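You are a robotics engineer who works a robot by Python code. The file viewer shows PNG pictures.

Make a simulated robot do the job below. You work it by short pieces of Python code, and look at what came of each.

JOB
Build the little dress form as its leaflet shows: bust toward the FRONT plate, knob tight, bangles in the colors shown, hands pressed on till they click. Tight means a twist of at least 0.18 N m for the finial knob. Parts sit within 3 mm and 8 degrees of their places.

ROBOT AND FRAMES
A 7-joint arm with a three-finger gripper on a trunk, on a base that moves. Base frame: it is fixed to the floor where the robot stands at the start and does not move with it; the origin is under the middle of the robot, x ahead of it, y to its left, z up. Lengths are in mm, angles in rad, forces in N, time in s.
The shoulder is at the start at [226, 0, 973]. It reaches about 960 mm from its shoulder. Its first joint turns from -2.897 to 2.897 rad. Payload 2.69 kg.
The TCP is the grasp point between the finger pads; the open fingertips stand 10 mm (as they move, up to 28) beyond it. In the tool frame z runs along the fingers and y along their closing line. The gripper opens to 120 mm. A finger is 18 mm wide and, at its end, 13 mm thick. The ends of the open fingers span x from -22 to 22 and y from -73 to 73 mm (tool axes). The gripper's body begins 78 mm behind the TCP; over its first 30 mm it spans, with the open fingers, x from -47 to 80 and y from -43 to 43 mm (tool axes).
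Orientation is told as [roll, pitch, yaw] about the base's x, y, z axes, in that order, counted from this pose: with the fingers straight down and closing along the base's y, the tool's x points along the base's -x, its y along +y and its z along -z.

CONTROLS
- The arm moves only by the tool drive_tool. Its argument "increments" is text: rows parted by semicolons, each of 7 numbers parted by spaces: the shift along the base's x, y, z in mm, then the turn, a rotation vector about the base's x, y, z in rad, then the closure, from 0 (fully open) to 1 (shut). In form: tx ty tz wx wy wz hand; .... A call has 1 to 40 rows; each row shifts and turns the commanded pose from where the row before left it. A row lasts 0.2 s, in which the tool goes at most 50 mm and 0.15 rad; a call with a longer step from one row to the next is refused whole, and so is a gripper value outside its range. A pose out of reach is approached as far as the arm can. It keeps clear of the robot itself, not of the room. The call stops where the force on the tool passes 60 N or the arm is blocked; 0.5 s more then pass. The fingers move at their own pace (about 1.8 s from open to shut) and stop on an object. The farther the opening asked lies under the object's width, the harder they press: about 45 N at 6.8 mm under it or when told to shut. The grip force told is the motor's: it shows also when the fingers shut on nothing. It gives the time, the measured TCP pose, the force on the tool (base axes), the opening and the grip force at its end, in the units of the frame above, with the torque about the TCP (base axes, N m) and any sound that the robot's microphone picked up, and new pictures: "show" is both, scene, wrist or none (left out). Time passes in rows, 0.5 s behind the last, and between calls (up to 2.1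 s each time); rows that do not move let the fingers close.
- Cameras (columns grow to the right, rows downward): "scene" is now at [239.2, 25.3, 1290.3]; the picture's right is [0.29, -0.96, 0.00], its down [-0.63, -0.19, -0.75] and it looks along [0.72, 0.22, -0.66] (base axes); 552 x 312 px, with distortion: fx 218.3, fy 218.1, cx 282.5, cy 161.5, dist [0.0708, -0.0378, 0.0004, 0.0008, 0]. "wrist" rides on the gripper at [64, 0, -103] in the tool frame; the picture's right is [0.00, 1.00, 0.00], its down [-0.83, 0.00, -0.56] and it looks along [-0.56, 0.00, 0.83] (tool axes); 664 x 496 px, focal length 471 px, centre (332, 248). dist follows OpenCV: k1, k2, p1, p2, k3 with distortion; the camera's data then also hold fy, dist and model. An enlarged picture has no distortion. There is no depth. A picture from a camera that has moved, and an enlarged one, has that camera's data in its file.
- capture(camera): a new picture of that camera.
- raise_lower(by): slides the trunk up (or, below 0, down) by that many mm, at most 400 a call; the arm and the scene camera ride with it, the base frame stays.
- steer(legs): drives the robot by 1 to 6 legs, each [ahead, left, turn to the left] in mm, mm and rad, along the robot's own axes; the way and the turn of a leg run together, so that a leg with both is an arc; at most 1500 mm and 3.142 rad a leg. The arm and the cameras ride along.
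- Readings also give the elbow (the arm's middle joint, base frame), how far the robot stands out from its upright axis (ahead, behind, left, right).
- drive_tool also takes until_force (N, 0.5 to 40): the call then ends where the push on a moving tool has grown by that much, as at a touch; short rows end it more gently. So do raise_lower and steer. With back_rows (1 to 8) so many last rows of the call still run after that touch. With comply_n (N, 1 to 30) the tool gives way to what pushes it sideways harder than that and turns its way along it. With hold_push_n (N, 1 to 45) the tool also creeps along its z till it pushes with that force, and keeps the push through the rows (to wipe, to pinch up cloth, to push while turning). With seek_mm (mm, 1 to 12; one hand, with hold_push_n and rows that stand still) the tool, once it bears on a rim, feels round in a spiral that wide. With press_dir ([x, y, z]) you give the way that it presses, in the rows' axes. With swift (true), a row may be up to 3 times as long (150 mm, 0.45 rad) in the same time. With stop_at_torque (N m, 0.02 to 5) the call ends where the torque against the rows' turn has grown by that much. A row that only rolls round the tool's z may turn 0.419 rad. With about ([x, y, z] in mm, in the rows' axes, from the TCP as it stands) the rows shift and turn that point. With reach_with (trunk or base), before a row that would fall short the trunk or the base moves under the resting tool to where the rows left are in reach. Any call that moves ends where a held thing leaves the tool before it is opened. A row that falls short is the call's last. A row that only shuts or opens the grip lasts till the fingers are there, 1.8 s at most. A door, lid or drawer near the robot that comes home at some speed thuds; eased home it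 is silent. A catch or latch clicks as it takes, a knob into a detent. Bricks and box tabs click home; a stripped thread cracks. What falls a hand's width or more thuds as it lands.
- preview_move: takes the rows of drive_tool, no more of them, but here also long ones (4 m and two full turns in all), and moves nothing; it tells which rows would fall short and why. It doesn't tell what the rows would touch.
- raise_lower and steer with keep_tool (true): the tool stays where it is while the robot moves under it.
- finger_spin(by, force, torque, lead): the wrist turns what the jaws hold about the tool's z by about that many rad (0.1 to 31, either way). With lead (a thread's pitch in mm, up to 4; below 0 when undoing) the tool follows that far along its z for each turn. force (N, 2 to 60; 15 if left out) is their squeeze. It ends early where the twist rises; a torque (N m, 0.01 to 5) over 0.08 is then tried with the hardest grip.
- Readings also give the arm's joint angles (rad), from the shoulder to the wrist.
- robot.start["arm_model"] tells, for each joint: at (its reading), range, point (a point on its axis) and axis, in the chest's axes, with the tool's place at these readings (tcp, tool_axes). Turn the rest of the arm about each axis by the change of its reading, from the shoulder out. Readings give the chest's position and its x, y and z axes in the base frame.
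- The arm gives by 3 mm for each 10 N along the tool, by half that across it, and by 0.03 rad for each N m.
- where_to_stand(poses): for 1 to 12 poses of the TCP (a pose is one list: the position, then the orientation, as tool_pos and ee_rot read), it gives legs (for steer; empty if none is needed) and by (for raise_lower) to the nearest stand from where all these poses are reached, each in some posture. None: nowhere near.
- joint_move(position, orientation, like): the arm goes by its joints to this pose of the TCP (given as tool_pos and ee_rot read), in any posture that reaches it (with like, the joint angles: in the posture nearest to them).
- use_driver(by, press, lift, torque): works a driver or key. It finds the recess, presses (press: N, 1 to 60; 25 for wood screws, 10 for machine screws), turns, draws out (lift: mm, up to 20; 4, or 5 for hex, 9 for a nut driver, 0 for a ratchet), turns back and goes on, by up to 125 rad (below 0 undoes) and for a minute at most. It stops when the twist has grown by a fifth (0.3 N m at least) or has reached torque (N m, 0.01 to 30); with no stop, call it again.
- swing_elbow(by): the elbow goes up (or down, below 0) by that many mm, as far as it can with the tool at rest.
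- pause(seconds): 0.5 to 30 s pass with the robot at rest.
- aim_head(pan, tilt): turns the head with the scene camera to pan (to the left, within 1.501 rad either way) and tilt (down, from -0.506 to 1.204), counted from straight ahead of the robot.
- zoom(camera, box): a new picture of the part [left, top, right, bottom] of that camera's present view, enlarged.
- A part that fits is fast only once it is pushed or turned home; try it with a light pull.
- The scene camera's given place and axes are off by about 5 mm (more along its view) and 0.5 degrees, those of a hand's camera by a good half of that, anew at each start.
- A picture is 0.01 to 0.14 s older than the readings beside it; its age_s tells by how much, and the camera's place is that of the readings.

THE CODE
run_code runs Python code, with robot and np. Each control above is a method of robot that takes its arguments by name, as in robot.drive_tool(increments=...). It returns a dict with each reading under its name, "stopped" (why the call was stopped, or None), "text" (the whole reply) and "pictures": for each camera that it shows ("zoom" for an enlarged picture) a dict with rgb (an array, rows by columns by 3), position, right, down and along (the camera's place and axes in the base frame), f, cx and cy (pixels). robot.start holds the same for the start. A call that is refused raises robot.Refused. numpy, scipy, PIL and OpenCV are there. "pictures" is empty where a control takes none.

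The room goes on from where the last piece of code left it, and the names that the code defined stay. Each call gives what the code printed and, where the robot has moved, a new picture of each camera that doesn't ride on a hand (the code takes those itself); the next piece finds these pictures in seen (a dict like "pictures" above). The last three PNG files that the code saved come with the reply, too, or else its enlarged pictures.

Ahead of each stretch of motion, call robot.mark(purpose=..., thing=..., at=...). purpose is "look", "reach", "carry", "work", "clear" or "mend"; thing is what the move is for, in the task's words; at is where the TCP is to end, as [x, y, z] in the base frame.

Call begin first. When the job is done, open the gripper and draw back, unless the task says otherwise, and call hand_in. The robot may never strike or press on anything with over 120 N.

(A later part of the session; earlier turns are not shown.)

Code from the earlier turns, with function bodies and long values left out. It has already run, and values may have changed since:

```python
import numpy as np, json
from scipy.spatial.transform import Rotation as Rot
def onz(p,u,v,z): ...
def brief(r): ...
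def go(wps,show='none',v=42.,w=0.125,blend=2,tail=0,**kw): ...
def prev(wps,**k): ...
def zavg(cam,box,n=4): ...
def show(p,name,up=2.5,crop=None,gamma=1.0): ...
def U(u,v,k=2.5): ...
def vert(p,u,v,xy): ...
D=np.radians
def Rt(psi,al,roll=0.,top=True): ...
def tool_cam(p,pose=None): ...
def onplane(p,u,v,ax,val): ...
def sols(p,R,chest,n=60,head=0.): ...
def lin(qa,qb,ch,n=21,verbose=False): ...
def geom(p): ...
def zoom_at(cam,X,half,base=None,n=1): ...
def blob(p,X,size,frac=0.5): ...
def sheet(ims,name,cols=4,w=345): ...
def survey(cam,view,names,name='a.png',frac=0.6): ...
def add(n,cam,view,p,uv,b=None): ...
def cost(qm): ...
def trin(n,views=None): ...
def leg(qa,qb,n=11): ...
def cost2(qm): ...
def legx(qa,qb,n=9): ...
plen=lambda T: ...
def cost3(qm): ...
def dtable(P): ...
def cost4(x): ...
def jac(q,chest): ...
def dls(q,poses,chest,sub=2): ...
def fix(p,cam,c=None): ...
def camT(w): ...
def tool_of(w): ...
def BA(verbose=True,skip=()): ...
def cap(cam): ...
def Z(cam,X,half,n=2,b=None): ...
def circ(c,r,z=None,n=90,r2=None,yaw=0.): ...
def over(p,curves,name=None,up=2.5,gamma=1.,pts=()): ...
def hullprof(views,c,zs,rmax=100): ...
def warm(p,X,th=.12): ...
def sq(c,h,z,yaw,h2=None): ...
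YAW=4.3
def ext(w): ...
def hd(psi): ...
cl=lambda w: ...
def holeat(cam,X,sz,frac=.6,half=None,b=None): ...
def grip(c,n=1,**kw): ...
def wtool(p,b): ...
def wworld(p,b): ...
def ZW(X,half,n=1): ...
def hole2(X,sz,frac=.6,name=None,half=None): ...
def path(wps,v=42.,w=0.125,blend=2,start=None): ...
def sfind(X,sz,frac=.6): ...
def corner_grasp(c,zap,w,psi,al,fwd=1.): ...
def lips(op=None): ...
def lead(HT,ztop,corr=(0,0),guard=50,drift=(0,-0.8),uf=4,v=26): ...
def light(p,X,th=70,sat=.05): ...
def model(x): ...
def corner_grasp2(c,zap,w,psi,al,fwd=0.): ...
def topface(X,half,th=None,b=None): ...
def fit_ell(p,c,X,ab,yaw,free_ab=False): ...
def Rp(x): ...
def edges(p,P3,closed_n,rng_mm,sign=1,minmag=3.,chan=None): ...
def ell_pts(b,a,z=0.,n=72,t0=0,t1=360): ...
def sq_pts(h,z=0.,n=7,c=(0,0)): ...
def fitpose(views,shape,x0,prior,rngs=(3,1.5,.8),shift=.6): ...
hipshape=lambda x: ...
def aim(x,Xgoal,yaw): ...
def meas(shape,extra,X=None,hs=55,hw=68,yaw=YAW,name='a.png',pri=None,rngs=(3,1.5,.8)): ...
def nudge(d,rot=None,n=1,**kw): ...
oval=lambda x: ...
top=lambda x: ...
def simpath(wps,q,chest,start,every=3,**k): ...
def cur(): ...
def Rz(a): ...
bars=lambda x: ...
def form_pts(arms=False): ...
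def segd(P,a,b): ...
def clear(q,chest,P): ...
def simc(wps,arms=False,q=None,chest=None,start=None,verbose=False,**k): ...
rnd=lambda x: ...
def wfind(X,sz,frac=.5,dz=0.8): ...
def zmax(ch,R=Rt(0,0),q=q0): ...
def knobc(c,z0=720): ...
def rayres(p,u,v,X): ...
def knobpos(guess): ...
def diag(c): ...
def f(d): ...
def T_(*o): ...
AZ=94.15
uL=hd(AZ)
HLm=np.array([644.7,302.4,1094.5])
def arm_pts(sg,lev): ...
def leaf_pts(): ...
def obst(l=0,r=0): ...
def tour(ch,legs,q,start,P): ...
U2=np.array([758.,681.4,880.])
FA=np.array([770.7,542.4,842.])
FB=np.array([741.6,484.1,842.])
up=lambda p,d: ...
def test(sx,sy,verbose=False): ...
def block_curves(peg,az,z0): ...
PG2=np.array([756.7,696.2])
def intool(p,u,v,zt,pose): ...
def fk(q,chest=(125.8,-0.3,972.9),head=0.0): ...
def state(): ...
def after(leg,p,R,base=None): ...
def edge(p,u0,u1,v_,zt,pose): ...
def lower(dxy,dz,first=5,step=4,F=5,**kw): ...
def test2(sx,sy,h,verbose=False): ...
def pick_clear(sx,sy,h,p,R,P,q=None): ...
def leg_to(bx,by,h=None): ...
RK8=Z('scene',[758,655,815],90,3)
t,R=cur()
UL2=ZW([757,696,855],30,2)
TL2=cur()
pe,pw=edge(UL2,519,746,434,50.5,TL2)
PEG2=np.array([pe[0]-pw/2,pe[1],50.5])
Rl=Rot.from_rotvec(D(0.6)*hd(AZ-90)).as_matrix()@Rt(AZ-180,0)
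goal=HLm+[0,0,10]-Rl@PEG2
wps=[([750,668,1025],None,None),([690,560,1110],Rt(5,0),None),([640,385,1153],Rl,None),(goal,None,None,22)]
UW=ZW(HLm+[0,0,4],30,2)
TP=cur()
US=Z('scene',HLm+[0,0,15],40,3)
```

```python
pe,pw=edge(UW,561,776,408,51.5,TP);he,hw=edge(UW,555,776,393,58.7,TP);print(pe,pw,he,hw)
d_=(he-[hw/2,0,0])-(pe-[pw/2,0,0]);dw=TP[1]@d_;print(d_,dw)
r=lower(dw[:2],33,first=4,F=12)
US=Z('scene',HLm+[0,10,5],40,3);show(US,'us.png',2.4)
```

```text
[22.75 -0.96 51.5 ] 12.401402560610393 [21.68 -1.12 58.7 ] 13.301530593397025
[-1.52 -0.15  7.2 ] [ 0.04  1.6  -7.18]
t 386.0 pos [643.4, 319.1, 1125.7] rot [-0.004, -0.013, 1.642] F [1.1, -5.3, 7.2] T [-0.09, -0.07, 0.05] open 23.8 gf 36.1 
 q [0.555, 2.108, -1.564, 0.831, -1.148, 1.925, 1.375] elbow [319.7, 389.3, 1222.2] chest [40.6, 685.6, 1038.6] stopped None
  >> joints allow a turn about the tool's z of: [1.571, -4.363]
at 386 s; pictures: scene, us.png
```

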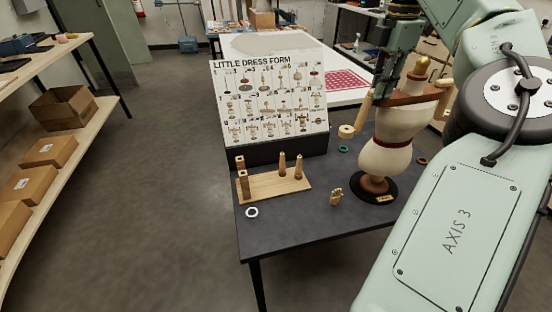

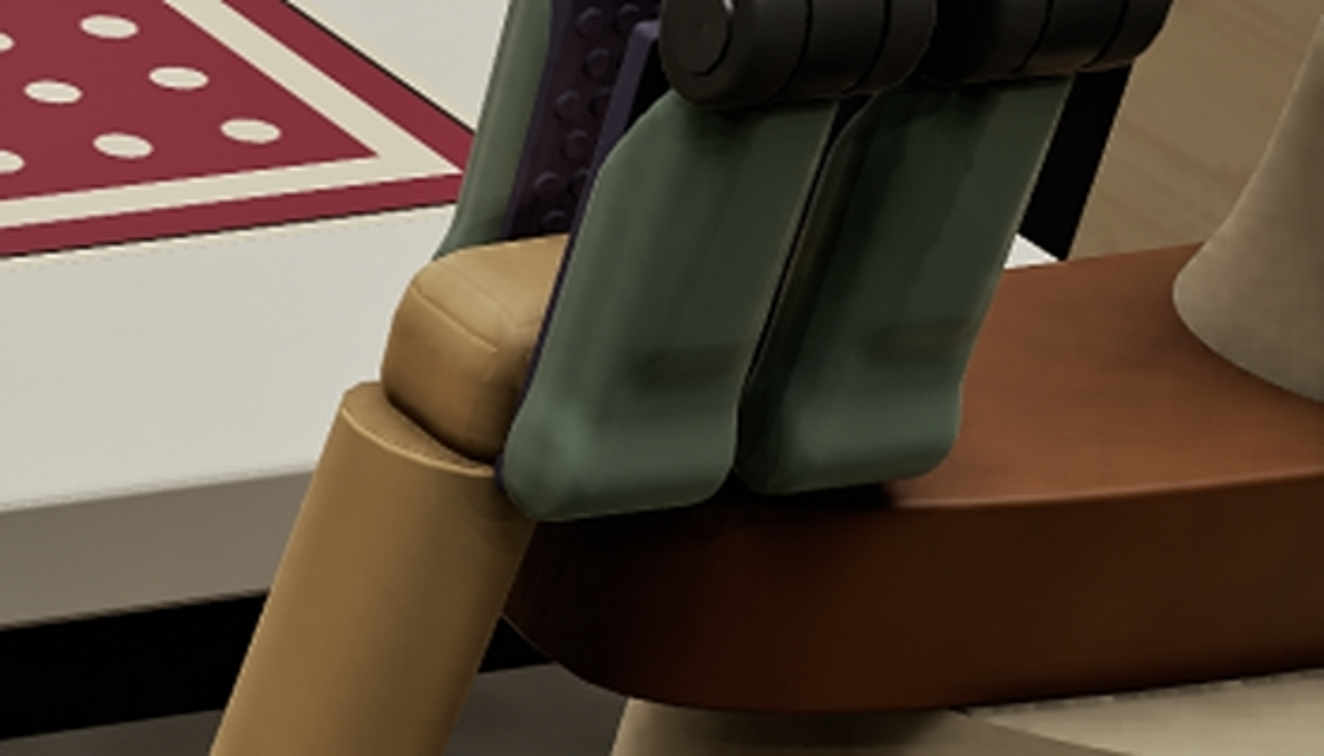

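```python
robot.mark(purpose='work',thing='second upper arm',at=[643.4,318,1124])
r=lower([0.2,-1.5],4.5,first=1.5,step=1.5,F=10)
```

```text
t 387.4 pos [643.8, 318.9, 1125.7] rot [0.002, -0.017, 1.642] F [-1.5, -0.7, 0.5] T [-0.01, 0.03, -0.01] open 23.8 gf 35.9 
 q [0.545, 2.107, -1.567, 0.813, -1.148, 1.936, 1.368] elbow [320.9, 392.9, 1222.0] chest [40.3, 684.9, 1037.6] stopped stopped in row 3: the force on the tool changed by as much as was asked; the commanded pose now lies on the row's line, as far along as the tool got
  >> joints allow a turn about the tool's z of: [1.571, -4.363]
  >> stopped in row 3: the force on the tool changed by as much as was asked; the commanded pose now lies on the row's line, as far along as the tool got
at 387 s; pictures: scene
```

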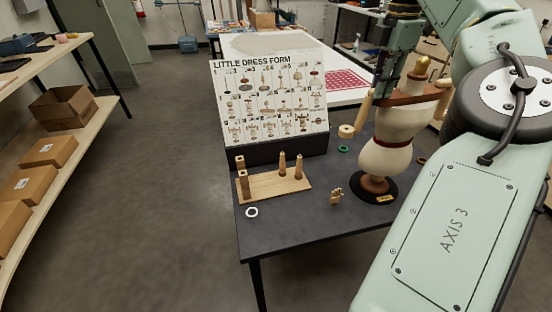

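```python
def simo(wps,P,q=None,chest=None,start=None,verbose=False):
    q0_,c0_=state();q=q0_ if q is None else q;chest=c0_ if chest is None else chest
    ps=path(wps,start=start);out=dls(q,ps,chest);C=[clear(q_,chest,P) for q_,e in out]
    print('rows',len(ps),'min clearance',{k:int(min(c[k] for c in C)) for k in C[0]},'max ik err',round(max(e for q_,e in out),1),'max q1',round(max(q_[0] for q_,e in out),2),'end q',out[-1][0],'elbow',np.round(fk(out[-1][0],chest)[2][3]))
    if verbose:
        for (q_,e),p,c in list(zip(out,ps,C))[::3]: print(np.round(p[0]),q_,np.round(fk(q_,chest)[2][3]),{k:int(v) for k,v in c.items()})
    return out[-1][0],ps[-1]
Ra=Rt(AZ-180,0)
t,R=cur()
wps=[(t+[0,0,28],Ra,cl(42),20),([660,430,1155],None,None),([728,515,1070],None,None),(up(FB,110)+[0,8,0],None,None),(up(FB,52),None,None,30)]
simo(wps+[(FB,None,None)],obst(1,1),verbose=True)
```

```text
rows 16 min clearance {'upper': 179, 'fore': 38, 'wrist': 60, 'cam': 40} max ik err 0.2 max q1 0.53 end q [ 0.36  1.78 -1.76  1.21 -1.31  1.47  1.83] elbow [ 391.  399. 1104.]
[ 643.  319. 1131.] [ 0.53  2.11 -1.57  0.8  -1.15  1.94  1.36] [ 321.  395. 1223.] {'upper': 269, 'fore': 144, 'wrist': 60, 'cam': 40}
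[ 652.  379. 1154.] [ 0.49  2.16 -1.54  0.88 -1.11  1.96  1.5 ] [ 325.  411. 1240.] {'upper': 275, 'fore': 192, 'wrist': 110, 'cam': 95}
[ 695.  473. 1112.] [ 0.37  2.12 -1.55  1.   -1.11  1.87  1.72] [ 357.  430. 1226.] {'upper': 246, 'fore': 174, 'wrist': 125, 'cam': 111}
[ 734.  505. 1017.] [ 0.3   2.   -1.63  1.07 -1.17  1.73  1.8 ] [ 387.  431. 1184.] {'upper': 206, 'fore': 121, 'wrist': 123, 'cam': 99}
[742. 487. 913.] [ 0.34  1.86 -1.7   1.16 -1.25  1.57  1.81] [ 389.  408. 1137.] {'upper': 187, 'fore': 61, 'wrist': 71, 'cam': 67}
[742. 484. 842.] [ 0.36  1.78 -1.76  1.21 -1.31  1.47  1.83] [ 391.  399. 1104.] {'upper': 179, 'fore': 38, 'wrist': 66, 'cam': 67}
at 387 s; pictures: none, as the robot has not moved
```

```python
robot.mark(purpose='clear',thing='second upper arm',at=[643.8,319,1154])
grip(cl(42))
robot.mark(purpose='reach',thing='forearm',at=[741.6,484.1,840])
t,R=cur()
go([(t+[0,0,28],Ra,cl(42),20),([660,430,1155],None,None),([728,515,1070],None,None),(up(FB,110)+[0,8,0],None,None),(up(FB,52),None,None,30)],tail=1)
def fore_c(c,zb):
    return [circ(c,2.7,zb+96),circ(c,8.5,zb+85.5),circ(c,12.5,zb)]
FW=ZW([FB[0],FB[1],815],45,2);over(FW,fore_c(FB,753),'uw.png',2)
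US=Z('scene',HLm+[0,25,-35],85,3);over(US,block_curves(HLm,AZ,1094.5),'us.png',2.4)
```

```text
t 388.2 pos [641.8, 319.3, 1128.1] rot [0.002, -0.017, 1.642] F [0.1, 0.2, 0.1] T [-0.02, 0.0, -0.01] open 41.7 gf 0.1 
 q [0.543, 2.107, -1.567, 0.81, -1.148, 1.937, 1.367] elbow [320.1, 393.5, 1222.9] chest [40.4, 684.9, 1037.8] stopped None
  >> mean force: [-0.32, -0.01, 0.07]
  >> joints allow a turn about the tool's z of: [1.571, -4.363]
t 391.6 pos [743.4, 484.3, 893.0] rot [-0.003, 0.0, 1.641] F [-0.4, 0.3, 0.1] T [0.02, 0.03, 0.01] open 41.7 gf 0.0 
 q [0.349, 1.845, -1.73, 1.166, -1.258, 1.534, 1.808] elbow [390.0, 405.8, 1128.9] chest [40.5, 684.9, 1037.8] stopped None
  >> joints allow a turn about the tool's z of: [1.222, -4.712]
at 392 s; pictures: scene, uw.png, us.png
```

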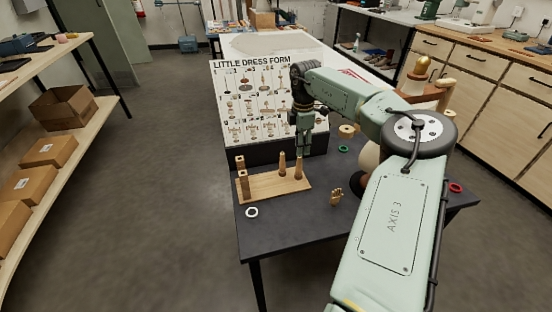

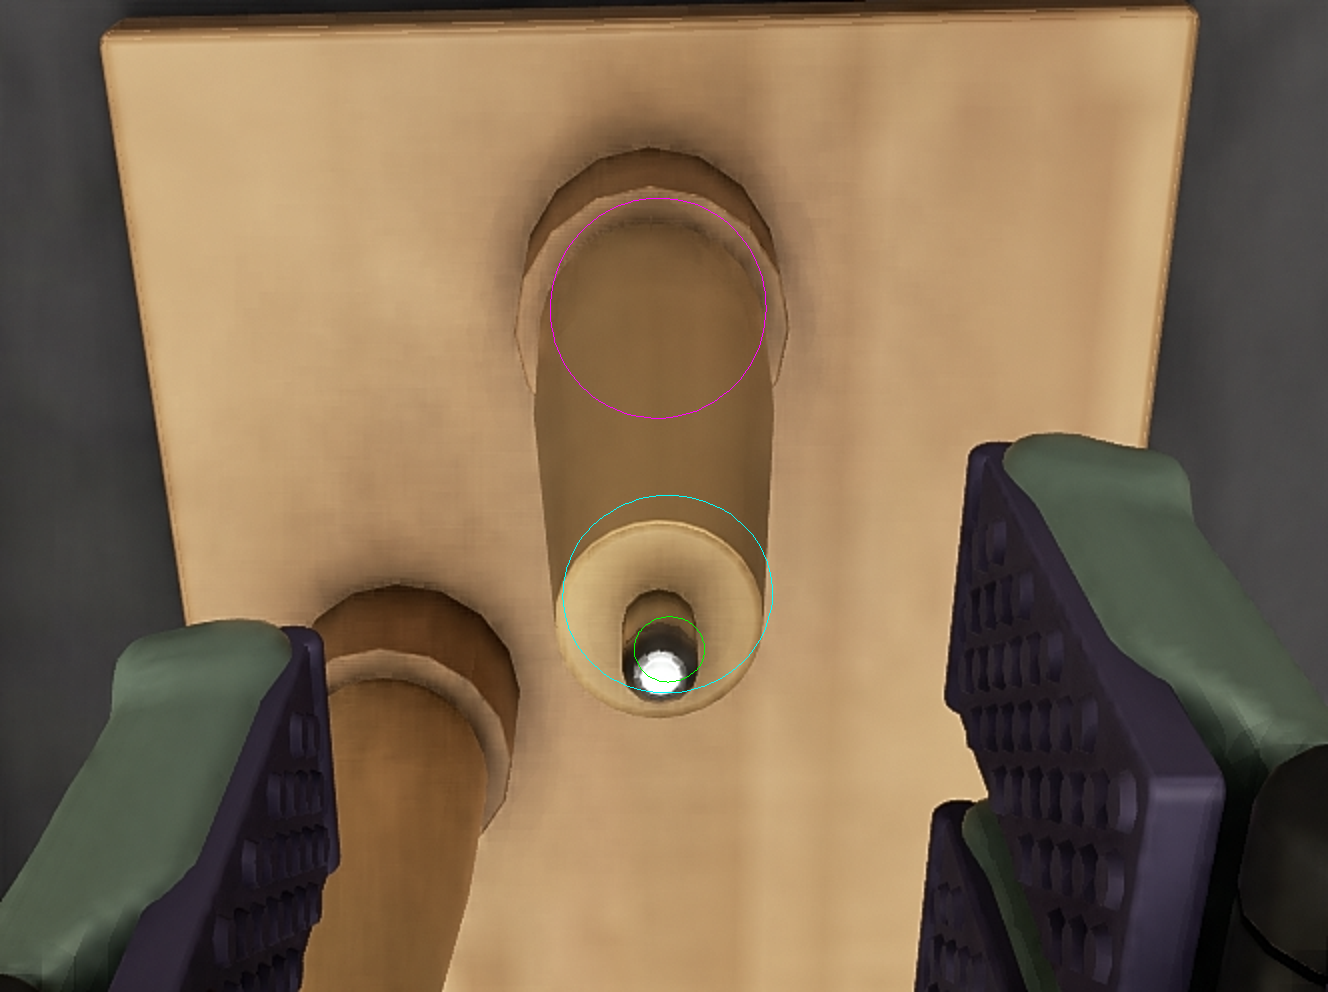

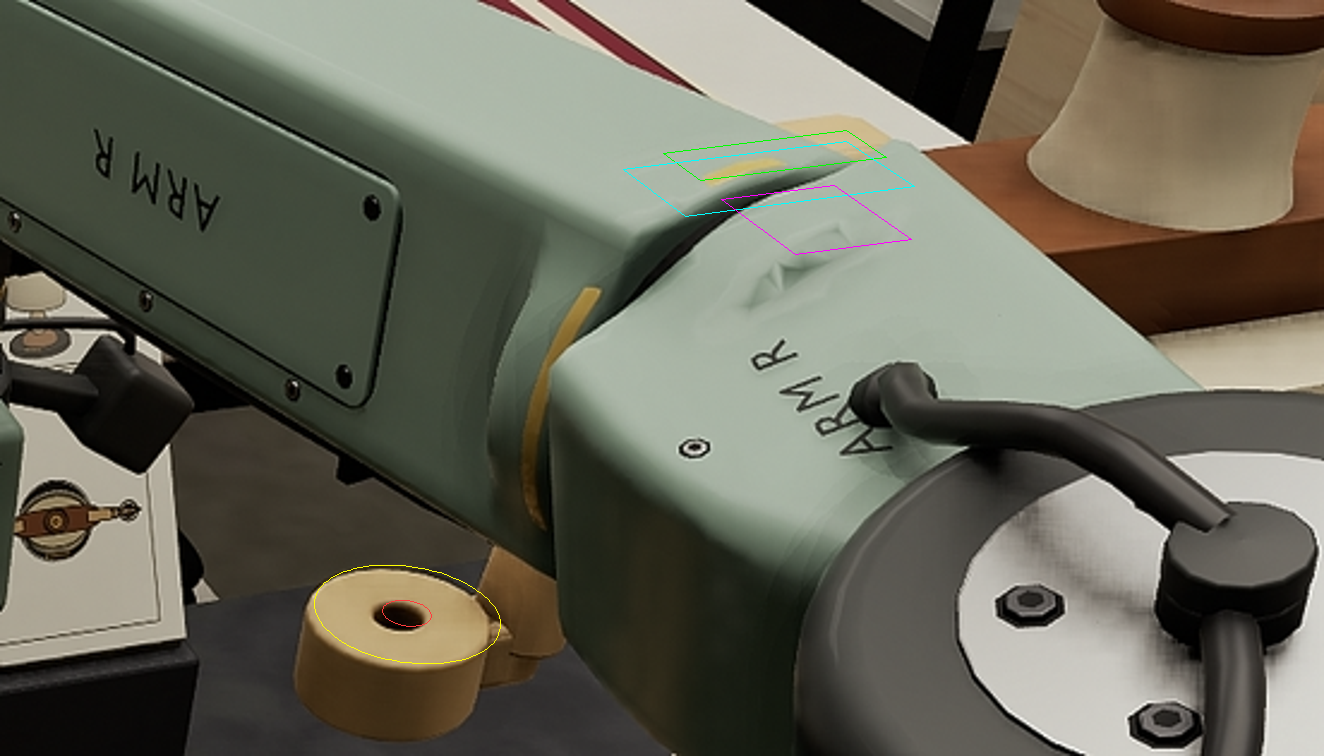

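```python
Xf=onz(FW,659/2-.25,619/2-.25,839.3);print(Xf)
CLs=onz(US,400/2.4-.3,615/2.4-.3,1008);print('left cup',CLs)
tg=Xf+Ra@[0,0.7,0];tg[2]=839.5
go([(tg,Ra,cl(36))],v=22,tail=1)
r=grip(cl(11));TG3=cur()
FG=ZW([FB[0],FB[1],820],35,2);show(FG,'uw.png',2)
```

```text
[742.17 485.73 839.3 ]
left cup [ 638.63  382.58 1008.  ]
t 393.2 pos [742.6, 485.5, 840.5] rot [-0.003, 0.0, 1.641] F [0.6, 0.1, -0.2] T [0.0, -0.01, 0.0] open 36.2 gf 0.1 
 q [0.356, 1.78, -1.775, 1.208, -1.302, 1.456, 1.833] elbow [391.1, 399.5, 1105.6] chest [40.4, 684.9, 1037.8] stopped None
  >> joints allow a turn about the tool's z of: [1.222, -4.712]
t 394.2 pos [742.7, 485.5, 840.2] rot [-0.002, 0.0, 1.649] F [-0.5, 0.1, 0.5] T [0.02, 0.0, 0.03] open 19.9 gf 32.7 
 q [0.356, 1.78, -1.775, 1.208, -1.304, 1.456, 1.824] elbow [391.1, 399.5, 1105.6] chest [40.4, 684.9, 1037.8] stopped None
  >> mean force: [-0.01, 0.0, -0.1]
  >> joints allow a turn about the tool's z of: [1.222, -4.712]
at 394 s; pictures: scene, uw.png
```

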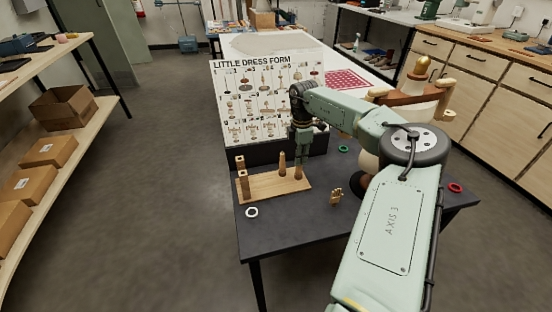

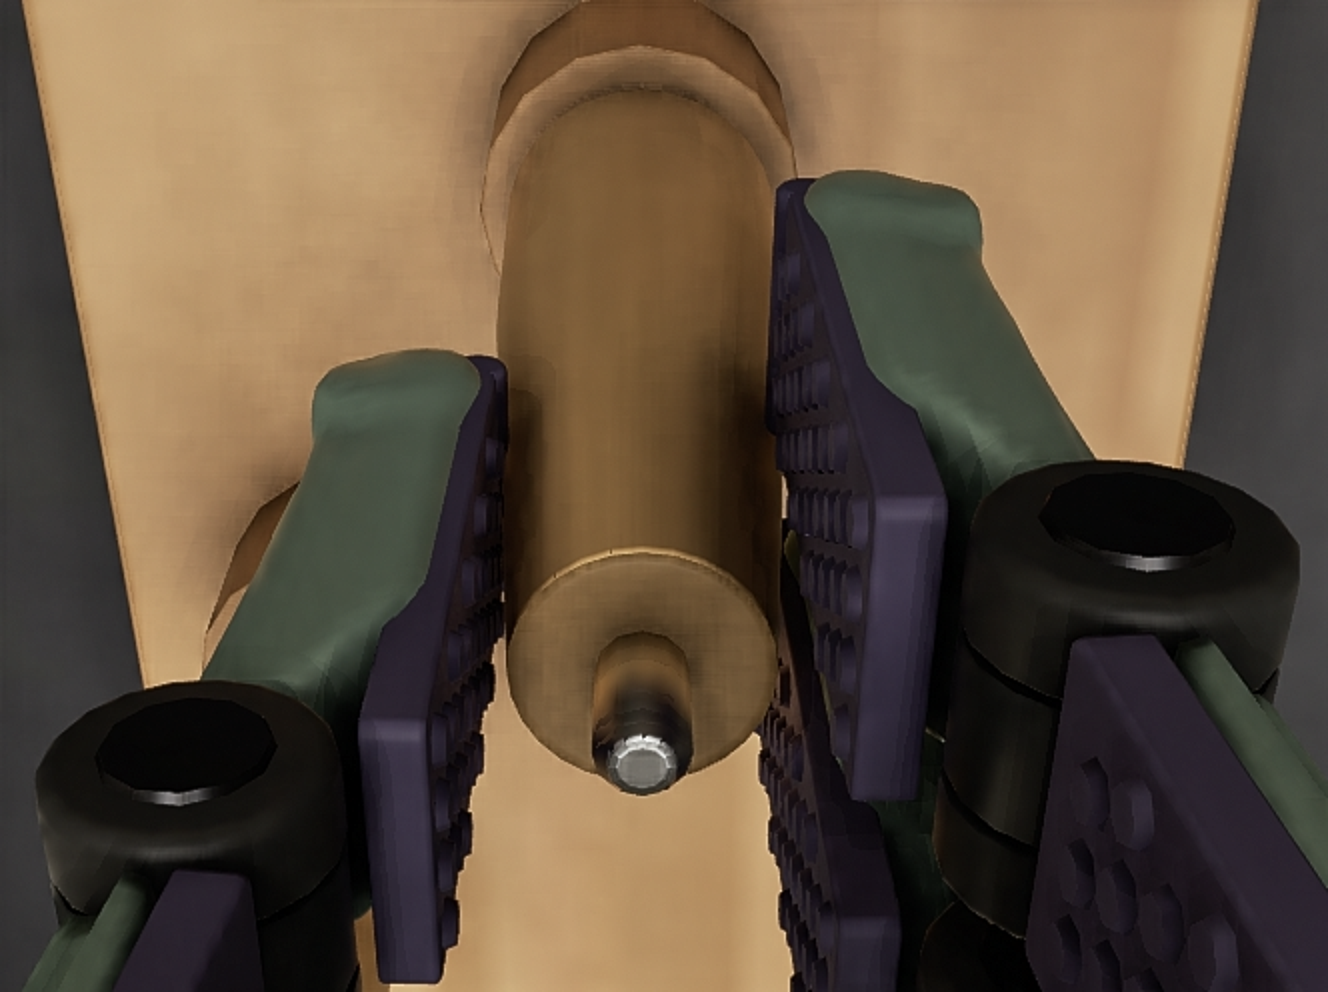

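```python
robot.mark(purpose='carry',thing='forearm',at=[639,382,1095])
t,R=cur()
wps=[(t+[0,0,30],None,None,14),(t+[-2,6,120],None,None),([700,450,1110],Ra,None),([650,392,1128],None,None,35),([638.3,382.3,1125],None,None,15)]
simo(wps,obst(1,1))
go(wps,tail=1)
TP=cur();t,R=TP
FW=ZW([CLs[0],CLs[1],1015],32,2)
FT=np.array([0,-0.7,86.2])
over(FW,[circ(CLs,21),circ(CLs,5.5),circ(t+R@FT,12.5)],'uw.png',2)
US=Z('scene',CLs+[0,0,20],40,3);over(US,[circ(CLs,21),circ(CLs,5.5),circ(t+R@FT,12.5),circ(t+R@(FT+[0,0,18]),5)],'us.png',2.4)
```

```text
rows 14 min clearance {'upper': 179, 'fore': 41, 'wrist': 68, 'cam': 66} max ik err 0.1 max q1 0.61 end q [ 0.61  2.15 -1.51  1.07 -1.07  1.88  1.57] elbow [ 299.  388. 1235.]
t 397.3 pos [638.4, 382.5, 1124.2] rot [0.002, 0.001, 1.639] F [0.2, 0.7, -0.5] T [-0.02, -0.01, 0.02] open 19.9 gf 32.9 
 q [0.611, 2.145, -1.517, 1.068, -1.073, 1.878, 1.571] elbow [298.8, 388.9, 1234.1] chest [40.5, 684.9, 1037.8] stopped None
  >> joints allow a turn about the tool's z of: [1.396, -4.538]
at 397 s; pictures: scene, uw.png, us.png
```

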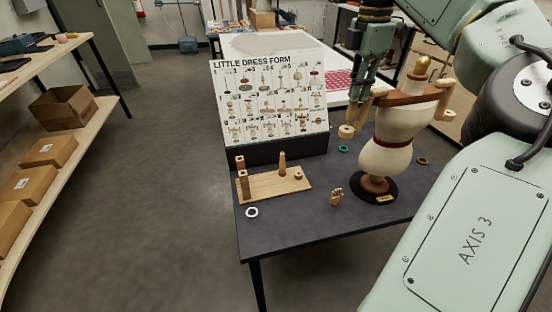

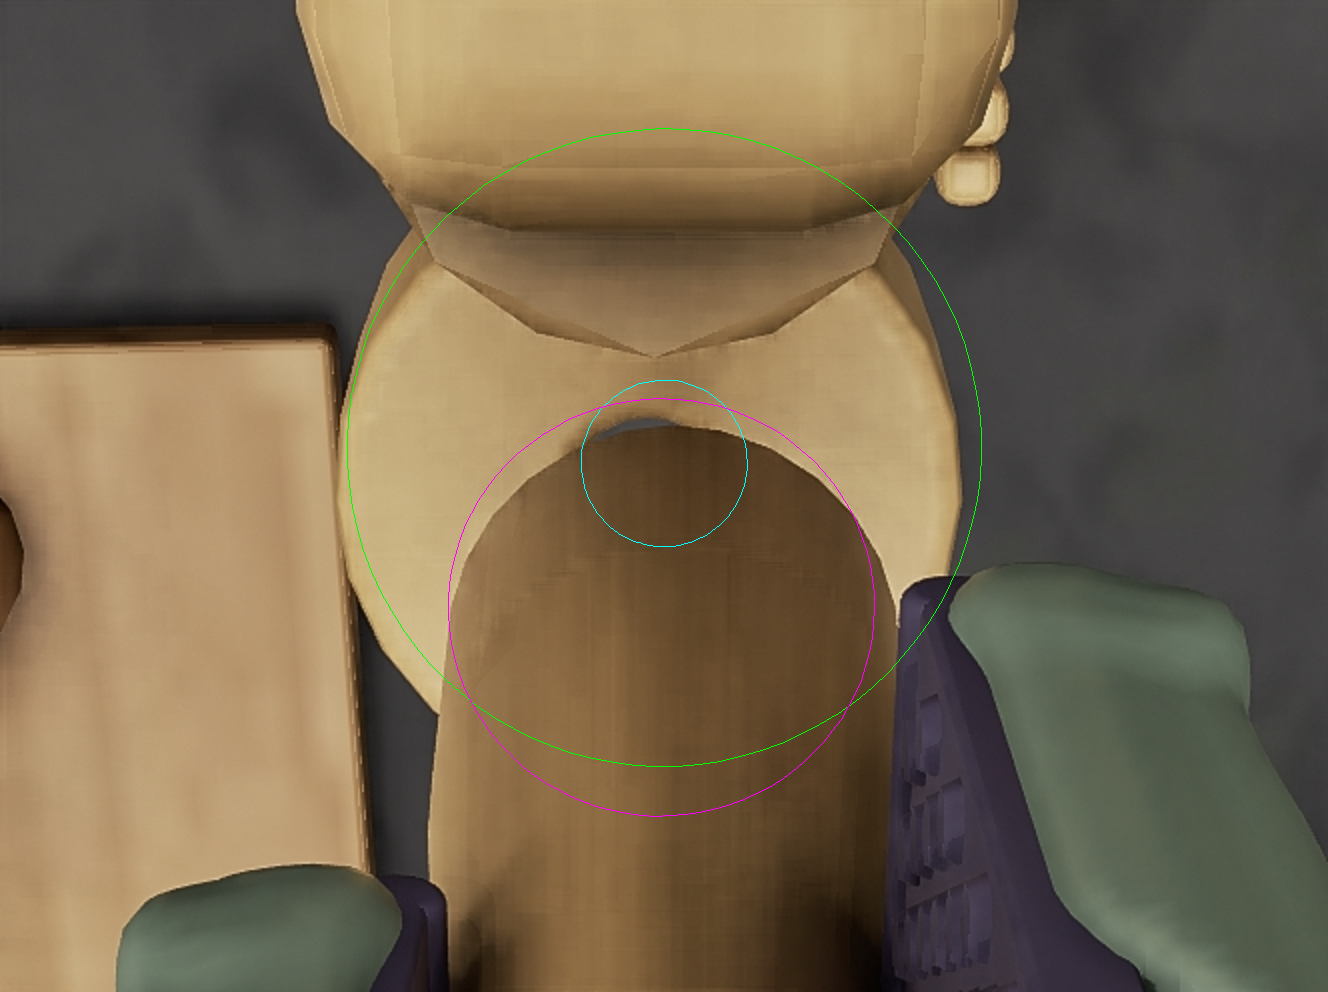

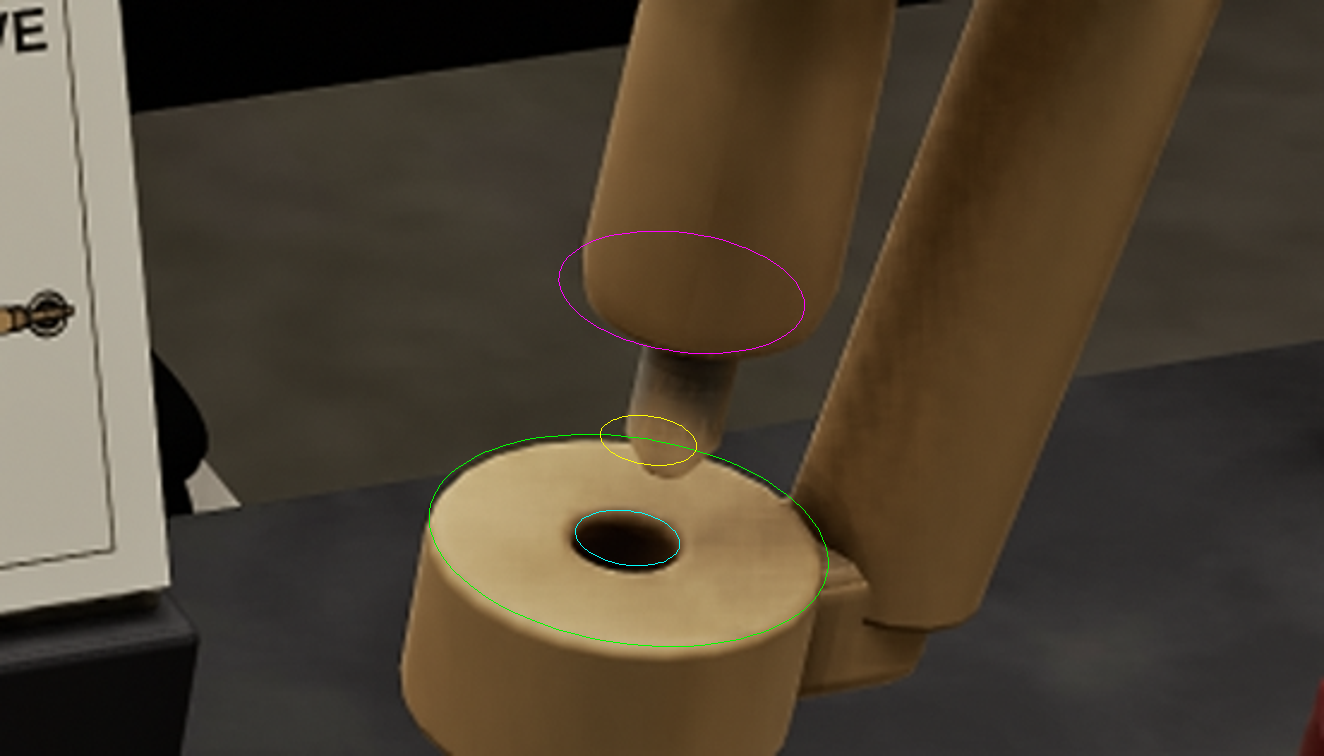

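```python
r=lower([1.3,2.5],34,first=6,F=6)
US=Z('scene',CLs+[0,0,20],40,3);over(US,[circ(CLs,21),circ(CLs,12.5)],'us.png',2.4)
```

```text
t 399.9 pos [639.2, 384.3, 1094.1] rot [-0.001, -0.001, 1.64] F [0.3, 0.7, 0.0] T [0.01, 0.0, -0.02] open 19.9 gf 32.9 
 q [0.648, 2.114, -1.518, 1.166, -1.08, 1.815, 1.611] elbow [290.7, 380.2, 1229.9] chest [40.4, 684.9, 1037.8] stopped stopped in row 8: the force on the tool changed by as much as was asked; the commanded pose now lies on the row's line, as far along as the tool got
  >> joints allow a turn about the tool's z of: [1.396, -4.538]
  >> stopped in row 8: the force on the tool changed by as much as was asked; the commanded pose now lies on the row's line, as far along as the tool got
at 400 s; pictures: scene, us.png
```

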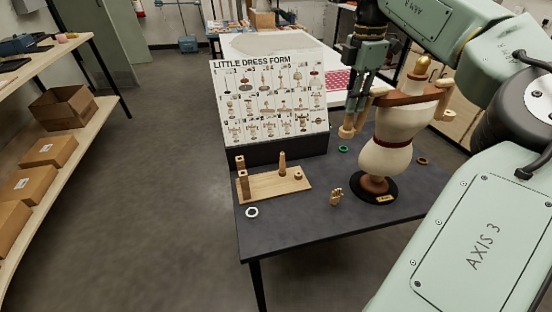

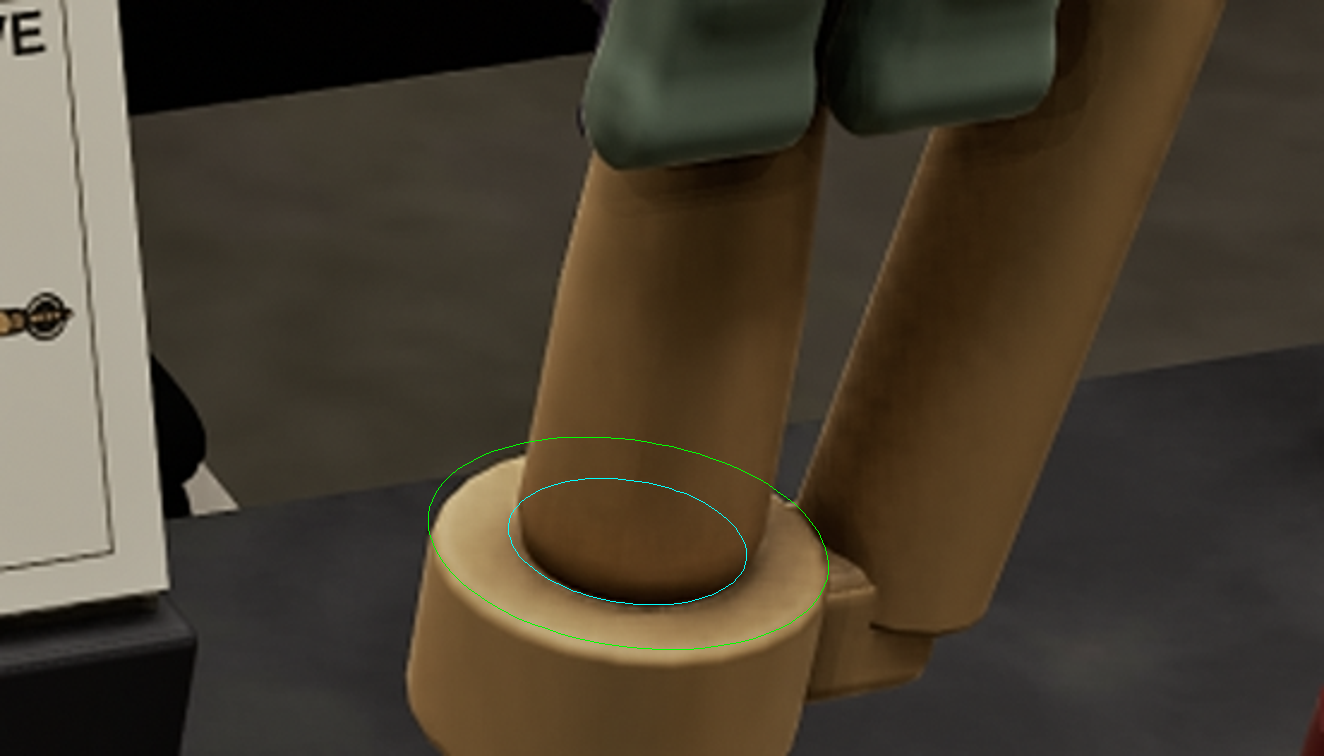

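```python
robot.mark(purpose='clear',thing='forearm',at=[636,430,1110])
grip(cl(40))
robot.mark(purpose='reach',thing='second forearm',at=[771.3,544,840])
t,R=cur()
wps=[(t+45*uL+[0,0,18],Ra,None,25),([720,520,1070],None,None),(up(FA,115)+[-3,2,0],None,None),(up(FA,52)+[0,1.5,0],None,None,30)]
simo(wps+[(FA,None,None)],obst(2,1))
go(wps,tail=1)
FW=ZW([FA[0],FA[1],815],45,2);over(FW,fore_c(FA,753),'uw.png',2)
US=Z('scene',CLs+[0,0,45],70,3);over(US,fore_c(CLs,1007.5),'us.png',2.4)
```

```text
t 400.6 pos [639.2, 385.5, 1096.7] rot [-0.001, -0.001, 1.64] F [-0.1, -0.4, -0.3] T [-0.01, 0.01, -0.01] open 39.3 gf 0.2 
 q [0.648, 2.115, -1.518, 1.162, -1.08, 1.817, 1.611] elbow [290.7, 380.2, 1229.9] chest [40.4, 684.9, 1037.8] stopped None
  >> mean force: [-0.09, -0.02, 0.2]
  >> joints allow a turn about the tool's z of: [1.396, -4.538]
rows 14 min clearance {'upper': 150, 'fore': 52, 'wrist': 58, 'cam': 70} max ik err 0.2 max q1 0.64 end q [ 0.2   1.78 -1.8   1.1  -1.28  1.47  1.88] elbow [ 425.  441. 1105.]
t 403.7 pos [769.4, 542.9, 893.9] rot [0.006, -0.001, 1.641] F [-0.3, 0.2, -0.4] T [-0.01, 0.01, -0.01] open 39.3 gf 0.1 
 q [0.202, 1.815, -1.714, 1.072, -1.286, 1.571, 1.869] elbow [423.1, 445.2, 1119.6] chest [40.4, 684.9, 1037.7] stopped None
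  >> joints allow a turn about the tool's z of: [1.222, -4.887]
at 404 s; pictures: scene, uw.png, us.png
```

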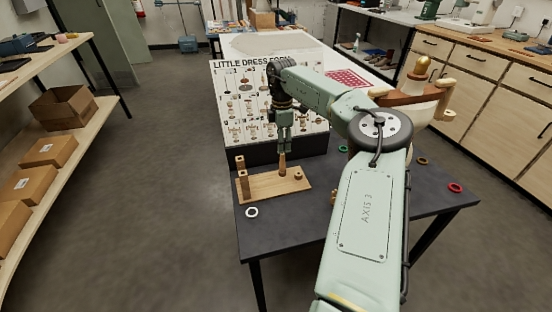

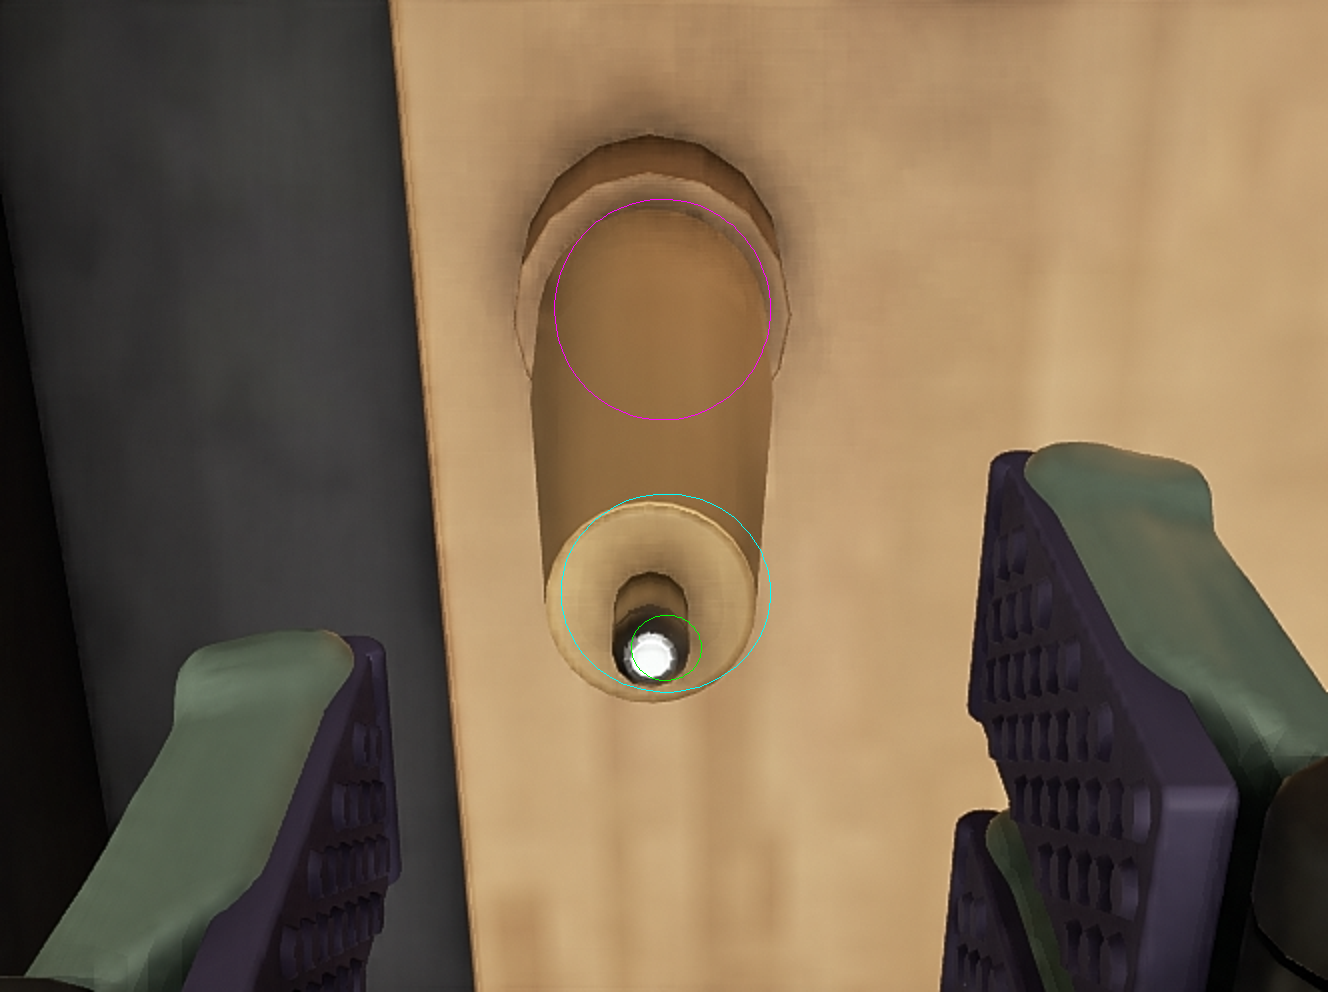

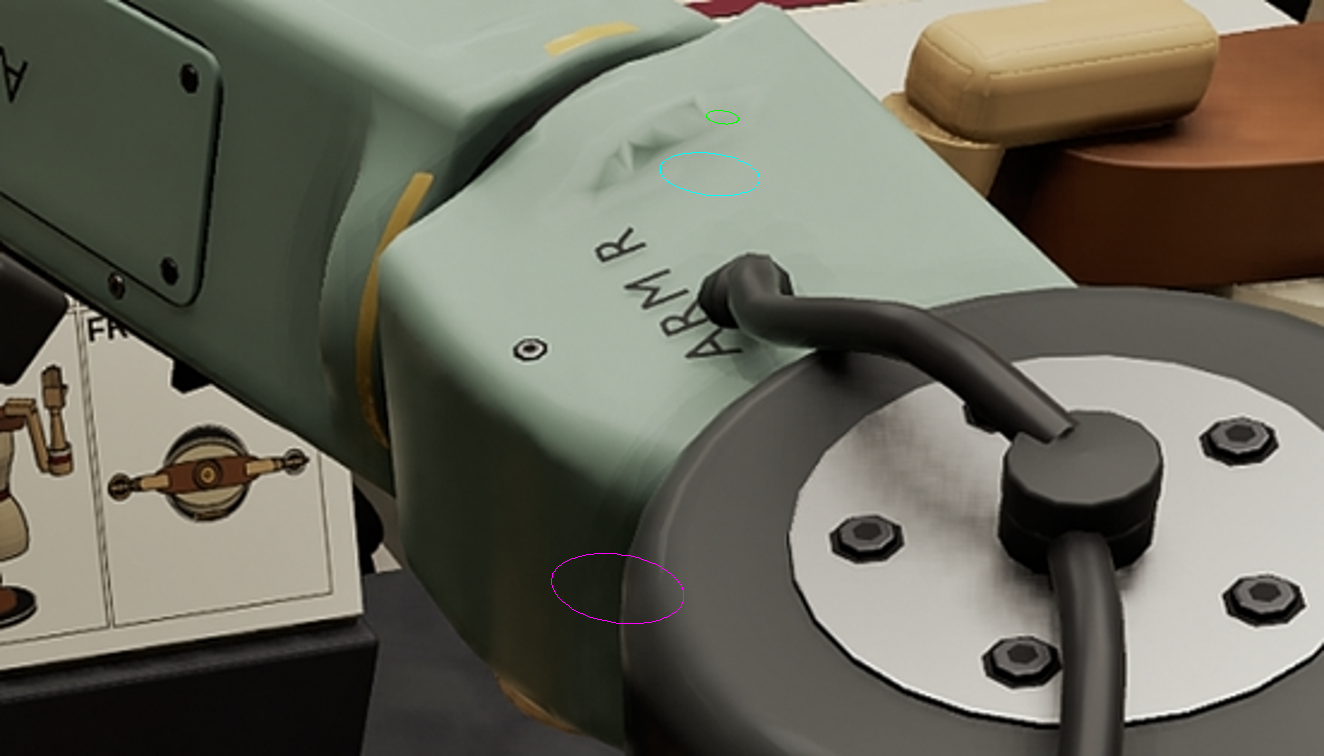

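```python
Xf=onz(FW,651/2-.25,602/2-.25,839.3);print(Xf)
tg=Xf+Ra@[0,0.7,0];tg[2]=839.5
go([(tg,Ra,cl(34))],v=22,tail=1)
r=grip(cl(11));TG4=cur()
FG=ZW([FA[0],FA[1],820],35,2);show(FG,'uw.png',2)
CLs=np.array([638.8,382.5,1007.5]);CR=np.array([662.8,53.3,1007.5])
OPS=dict(G=([890,235,1100],[890,235,750]),LR=(up(CLs,130),up(CLs,32)),RD=([589,-70,1050],[589,-70,750]),RR=(up(CR,130),up(CR,32)),GO=([746,-52,1100],[746,-52,750]),W=([613,675,1100],[613,675,750]))
PB=obst(2,2)
def opclear(sx,sy,name,h=0.):
    a,b_=OPS[name];az=np.arctan2(a[1]-sy,a[0]-sx)
    ch=np.array([sx-100*np.cos(h),sy-100*np.sin(h),1037.5,h])
    R_=Rt(np.degrees(az),0)
    st=(np.array([sx+450*np.cos(az),sy+450*np.sin(az),1140.]),R_,0)
    q=dls(np.array([1.0-(az-h),2.1,-1.2,1.4,-1.1,1.95,0.9]),[st],ch,sub=20)[-1][0]
    ps=path([(a,R_,0),(b_,R_,0)],start=st,v=50);out=dls(q,ps,ch);q=out[-1][0]
    c=clear(q,ch,PB);e=max(e for _,e in out)
    return (int(min(c['upper'],c['fore'])) if e<1 else -999),q[0]
for name in OPS:
    print(name)
    for sx in(100,200,300):
        print('  ',sx,[(sy,opclear(sx,sy,name)[0],round(float(opclear(sx,sy,name)[1]),1)) for sy in(-150,-50,50,150,250,350,450)])
```

```text
[771.89 542.69 839.3 ]
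t 405.2 pos [772.3, 542.2, 838.3] rot [0.0, 0.002, 1.641] F [0.5, 0.3, -0.1] T [0.0, -0.03, 0.01] open 33.2 gf 0.1 
 q [0.209, 1.747, -1.756, 1.103, -1.332, 1.489, 1.885] elbow [422.9, 441.6, 1095.4] chest [40.4, 684.9, 1037.7] stopped None
  >> joints allow a turn about the tool's z of: [1.047, -4.887]
t 406.3 pos [772.3, 542.1, 838.3] rot [-0.002, 0.002, 1.649] F [0.7, -0.1, -0.5] T [-0.03, 0.0, 0.01] open 20.2 gf 44.8 
 q [0.209, 1.747, -1.754, 1.103, -1.332, 1.489, 1.876] elbow [422.9, 441.6, 1095.4] chest [40.4, 684.9, 1037.7] stopped None
  >> mean force: [0.08, -0.08, -0.27]
  >> joints allow a turn about the tool's z of: [1.047, -4.887]
G
   100 [(-150, -999, -0.3), (-50, -999, -0.2), (50, -999, -0.1), (150, -999, 0.1), (250, -999, 0.2), (350, -999, 0.3), (450, -999, 0.5)]
   200 [(-150, -999, -0.3), (-50, -999, -0.2), (50, -999, -0.2), (150, -999, 0.2), (250, -999, 0.4), (350, -999, 0.5), (450, -999, 0.4)]
   300 [(-150, -999, -0.3), (-50, -17, 0.1), (50, -26, 0.3), (150, -44, 0.5), (250, -43, 0.7), (350, -45, 0.9), (450, -47, 1.0)]
LR
   100 [(-150, -999, -0.6), (-50, -999, -0.5), (50, 54, -0.1), (150, 55, 0.2), (250, 66, 0.5), (350, 82, 0.7), (450, 96, 0.9)]
   200 [(-150, -999, -0.8), (-50, 19, -0.2), (50, 15, 0.1), (150, 22, 0.4), (250, 37, 0.7), (350, 60, 0.9), (450, 86, 1.1)]
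   300 [(-150, -2, -0.5), (-50, -11, -0.2), (50, -10, 0.2), (150, -5, 0.5), (250, 10, 0.8), (350, 39, 1.1), (450, 74, 1.4)]
RD
   100 [(-150, 65, 0.7), (-50, 65, 1.0), (50, 65, 1.1), (150, 65, 1.2), (250, 65, 1.3), (350, 65, 1.3), (450, -999, 1.1)]
   200 [(-150, 65, 0.9), (-50, 65, 1.1), (50, 65, 1.4), (150, 65, 1.5), (250, 65, 1.6), (350, 65, 1.6), (450, 65, 1.5)]
   300 [(-150, 65, 0.9), (-50, 65, 1.3), (50, 65, 1.6), (150, 65, 1.8), (250, 65, 1.9), (350, 65, 1.8), (450, 65, 1.8)]
RR
   100 [(-150, 105, 0.3), (-50, 106, 0.5), (50, 106, 0.7), (150, 106, 0.9), (250, 103, 1.0), (350, 98, 1.0), (450, -999, 0.8)]
   200 [(-150, 107, 0.4), (-50, 107, 0.7), (50, 107, 0.9), (150, 107, 1.1), (250, 106, 1.3), (350, 102, 1.3), (450, 97, 1.3)]
   300 [(-150, 107, 0.5), (-50, 107, 0.8), (50, 107, 1.1), (150, 107, 1.4), (250, 107, 1.6), (350, 104, 1.6), (450, 99, 1.6)]
GO
   100 [(-150, 56, 0.4), (-50, 54, 0.6), (50, 46, 0.7), (150, 32, 0.8), (250, -999, 0.5), (350, -999, 0.7), (450, -999, 0.8)]
   200 [(-150, 56, 0.6), (-50, 56, 0.8), (50, 55, 1.0), (150, 46, 1.1), (250, 30, 1.1), (350, -999, 1.1), (450, -999, 0.9)]
   300 [(-150, 56, 0.8), (-50, 56, 1.0), (50, 56, 1.2), (150, 52, 1.3), (250, 38, 1.4), (350, 16, 1.4), (450, -20, 1.3)]
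W
   100 [(-150, -999, -0.8), (-50, -999, -0.8), (50, -999, -0.8), (150, -999, -0.7), (250, 81, -0.2), (350, 69, 0.1), (450, 79, 0.4)]
   200 [(-150, -999, -0.9), (-50, -999, -0.9), (50, -999, -0.8), (150, 27, -0.4), (250, -3, -0.1), (350, -6, 0.2), (450, 10, 0.4)]
   300 [(-150, -999, -1.0), (-50, -999, -1.0), (50, -999, -0.8), (150, -45, -0.4), (250, -46, -0.1), (350, -54, 0.2), (450, -54, 0.5)]
at 406 s; pictures: scene, uw.png
```

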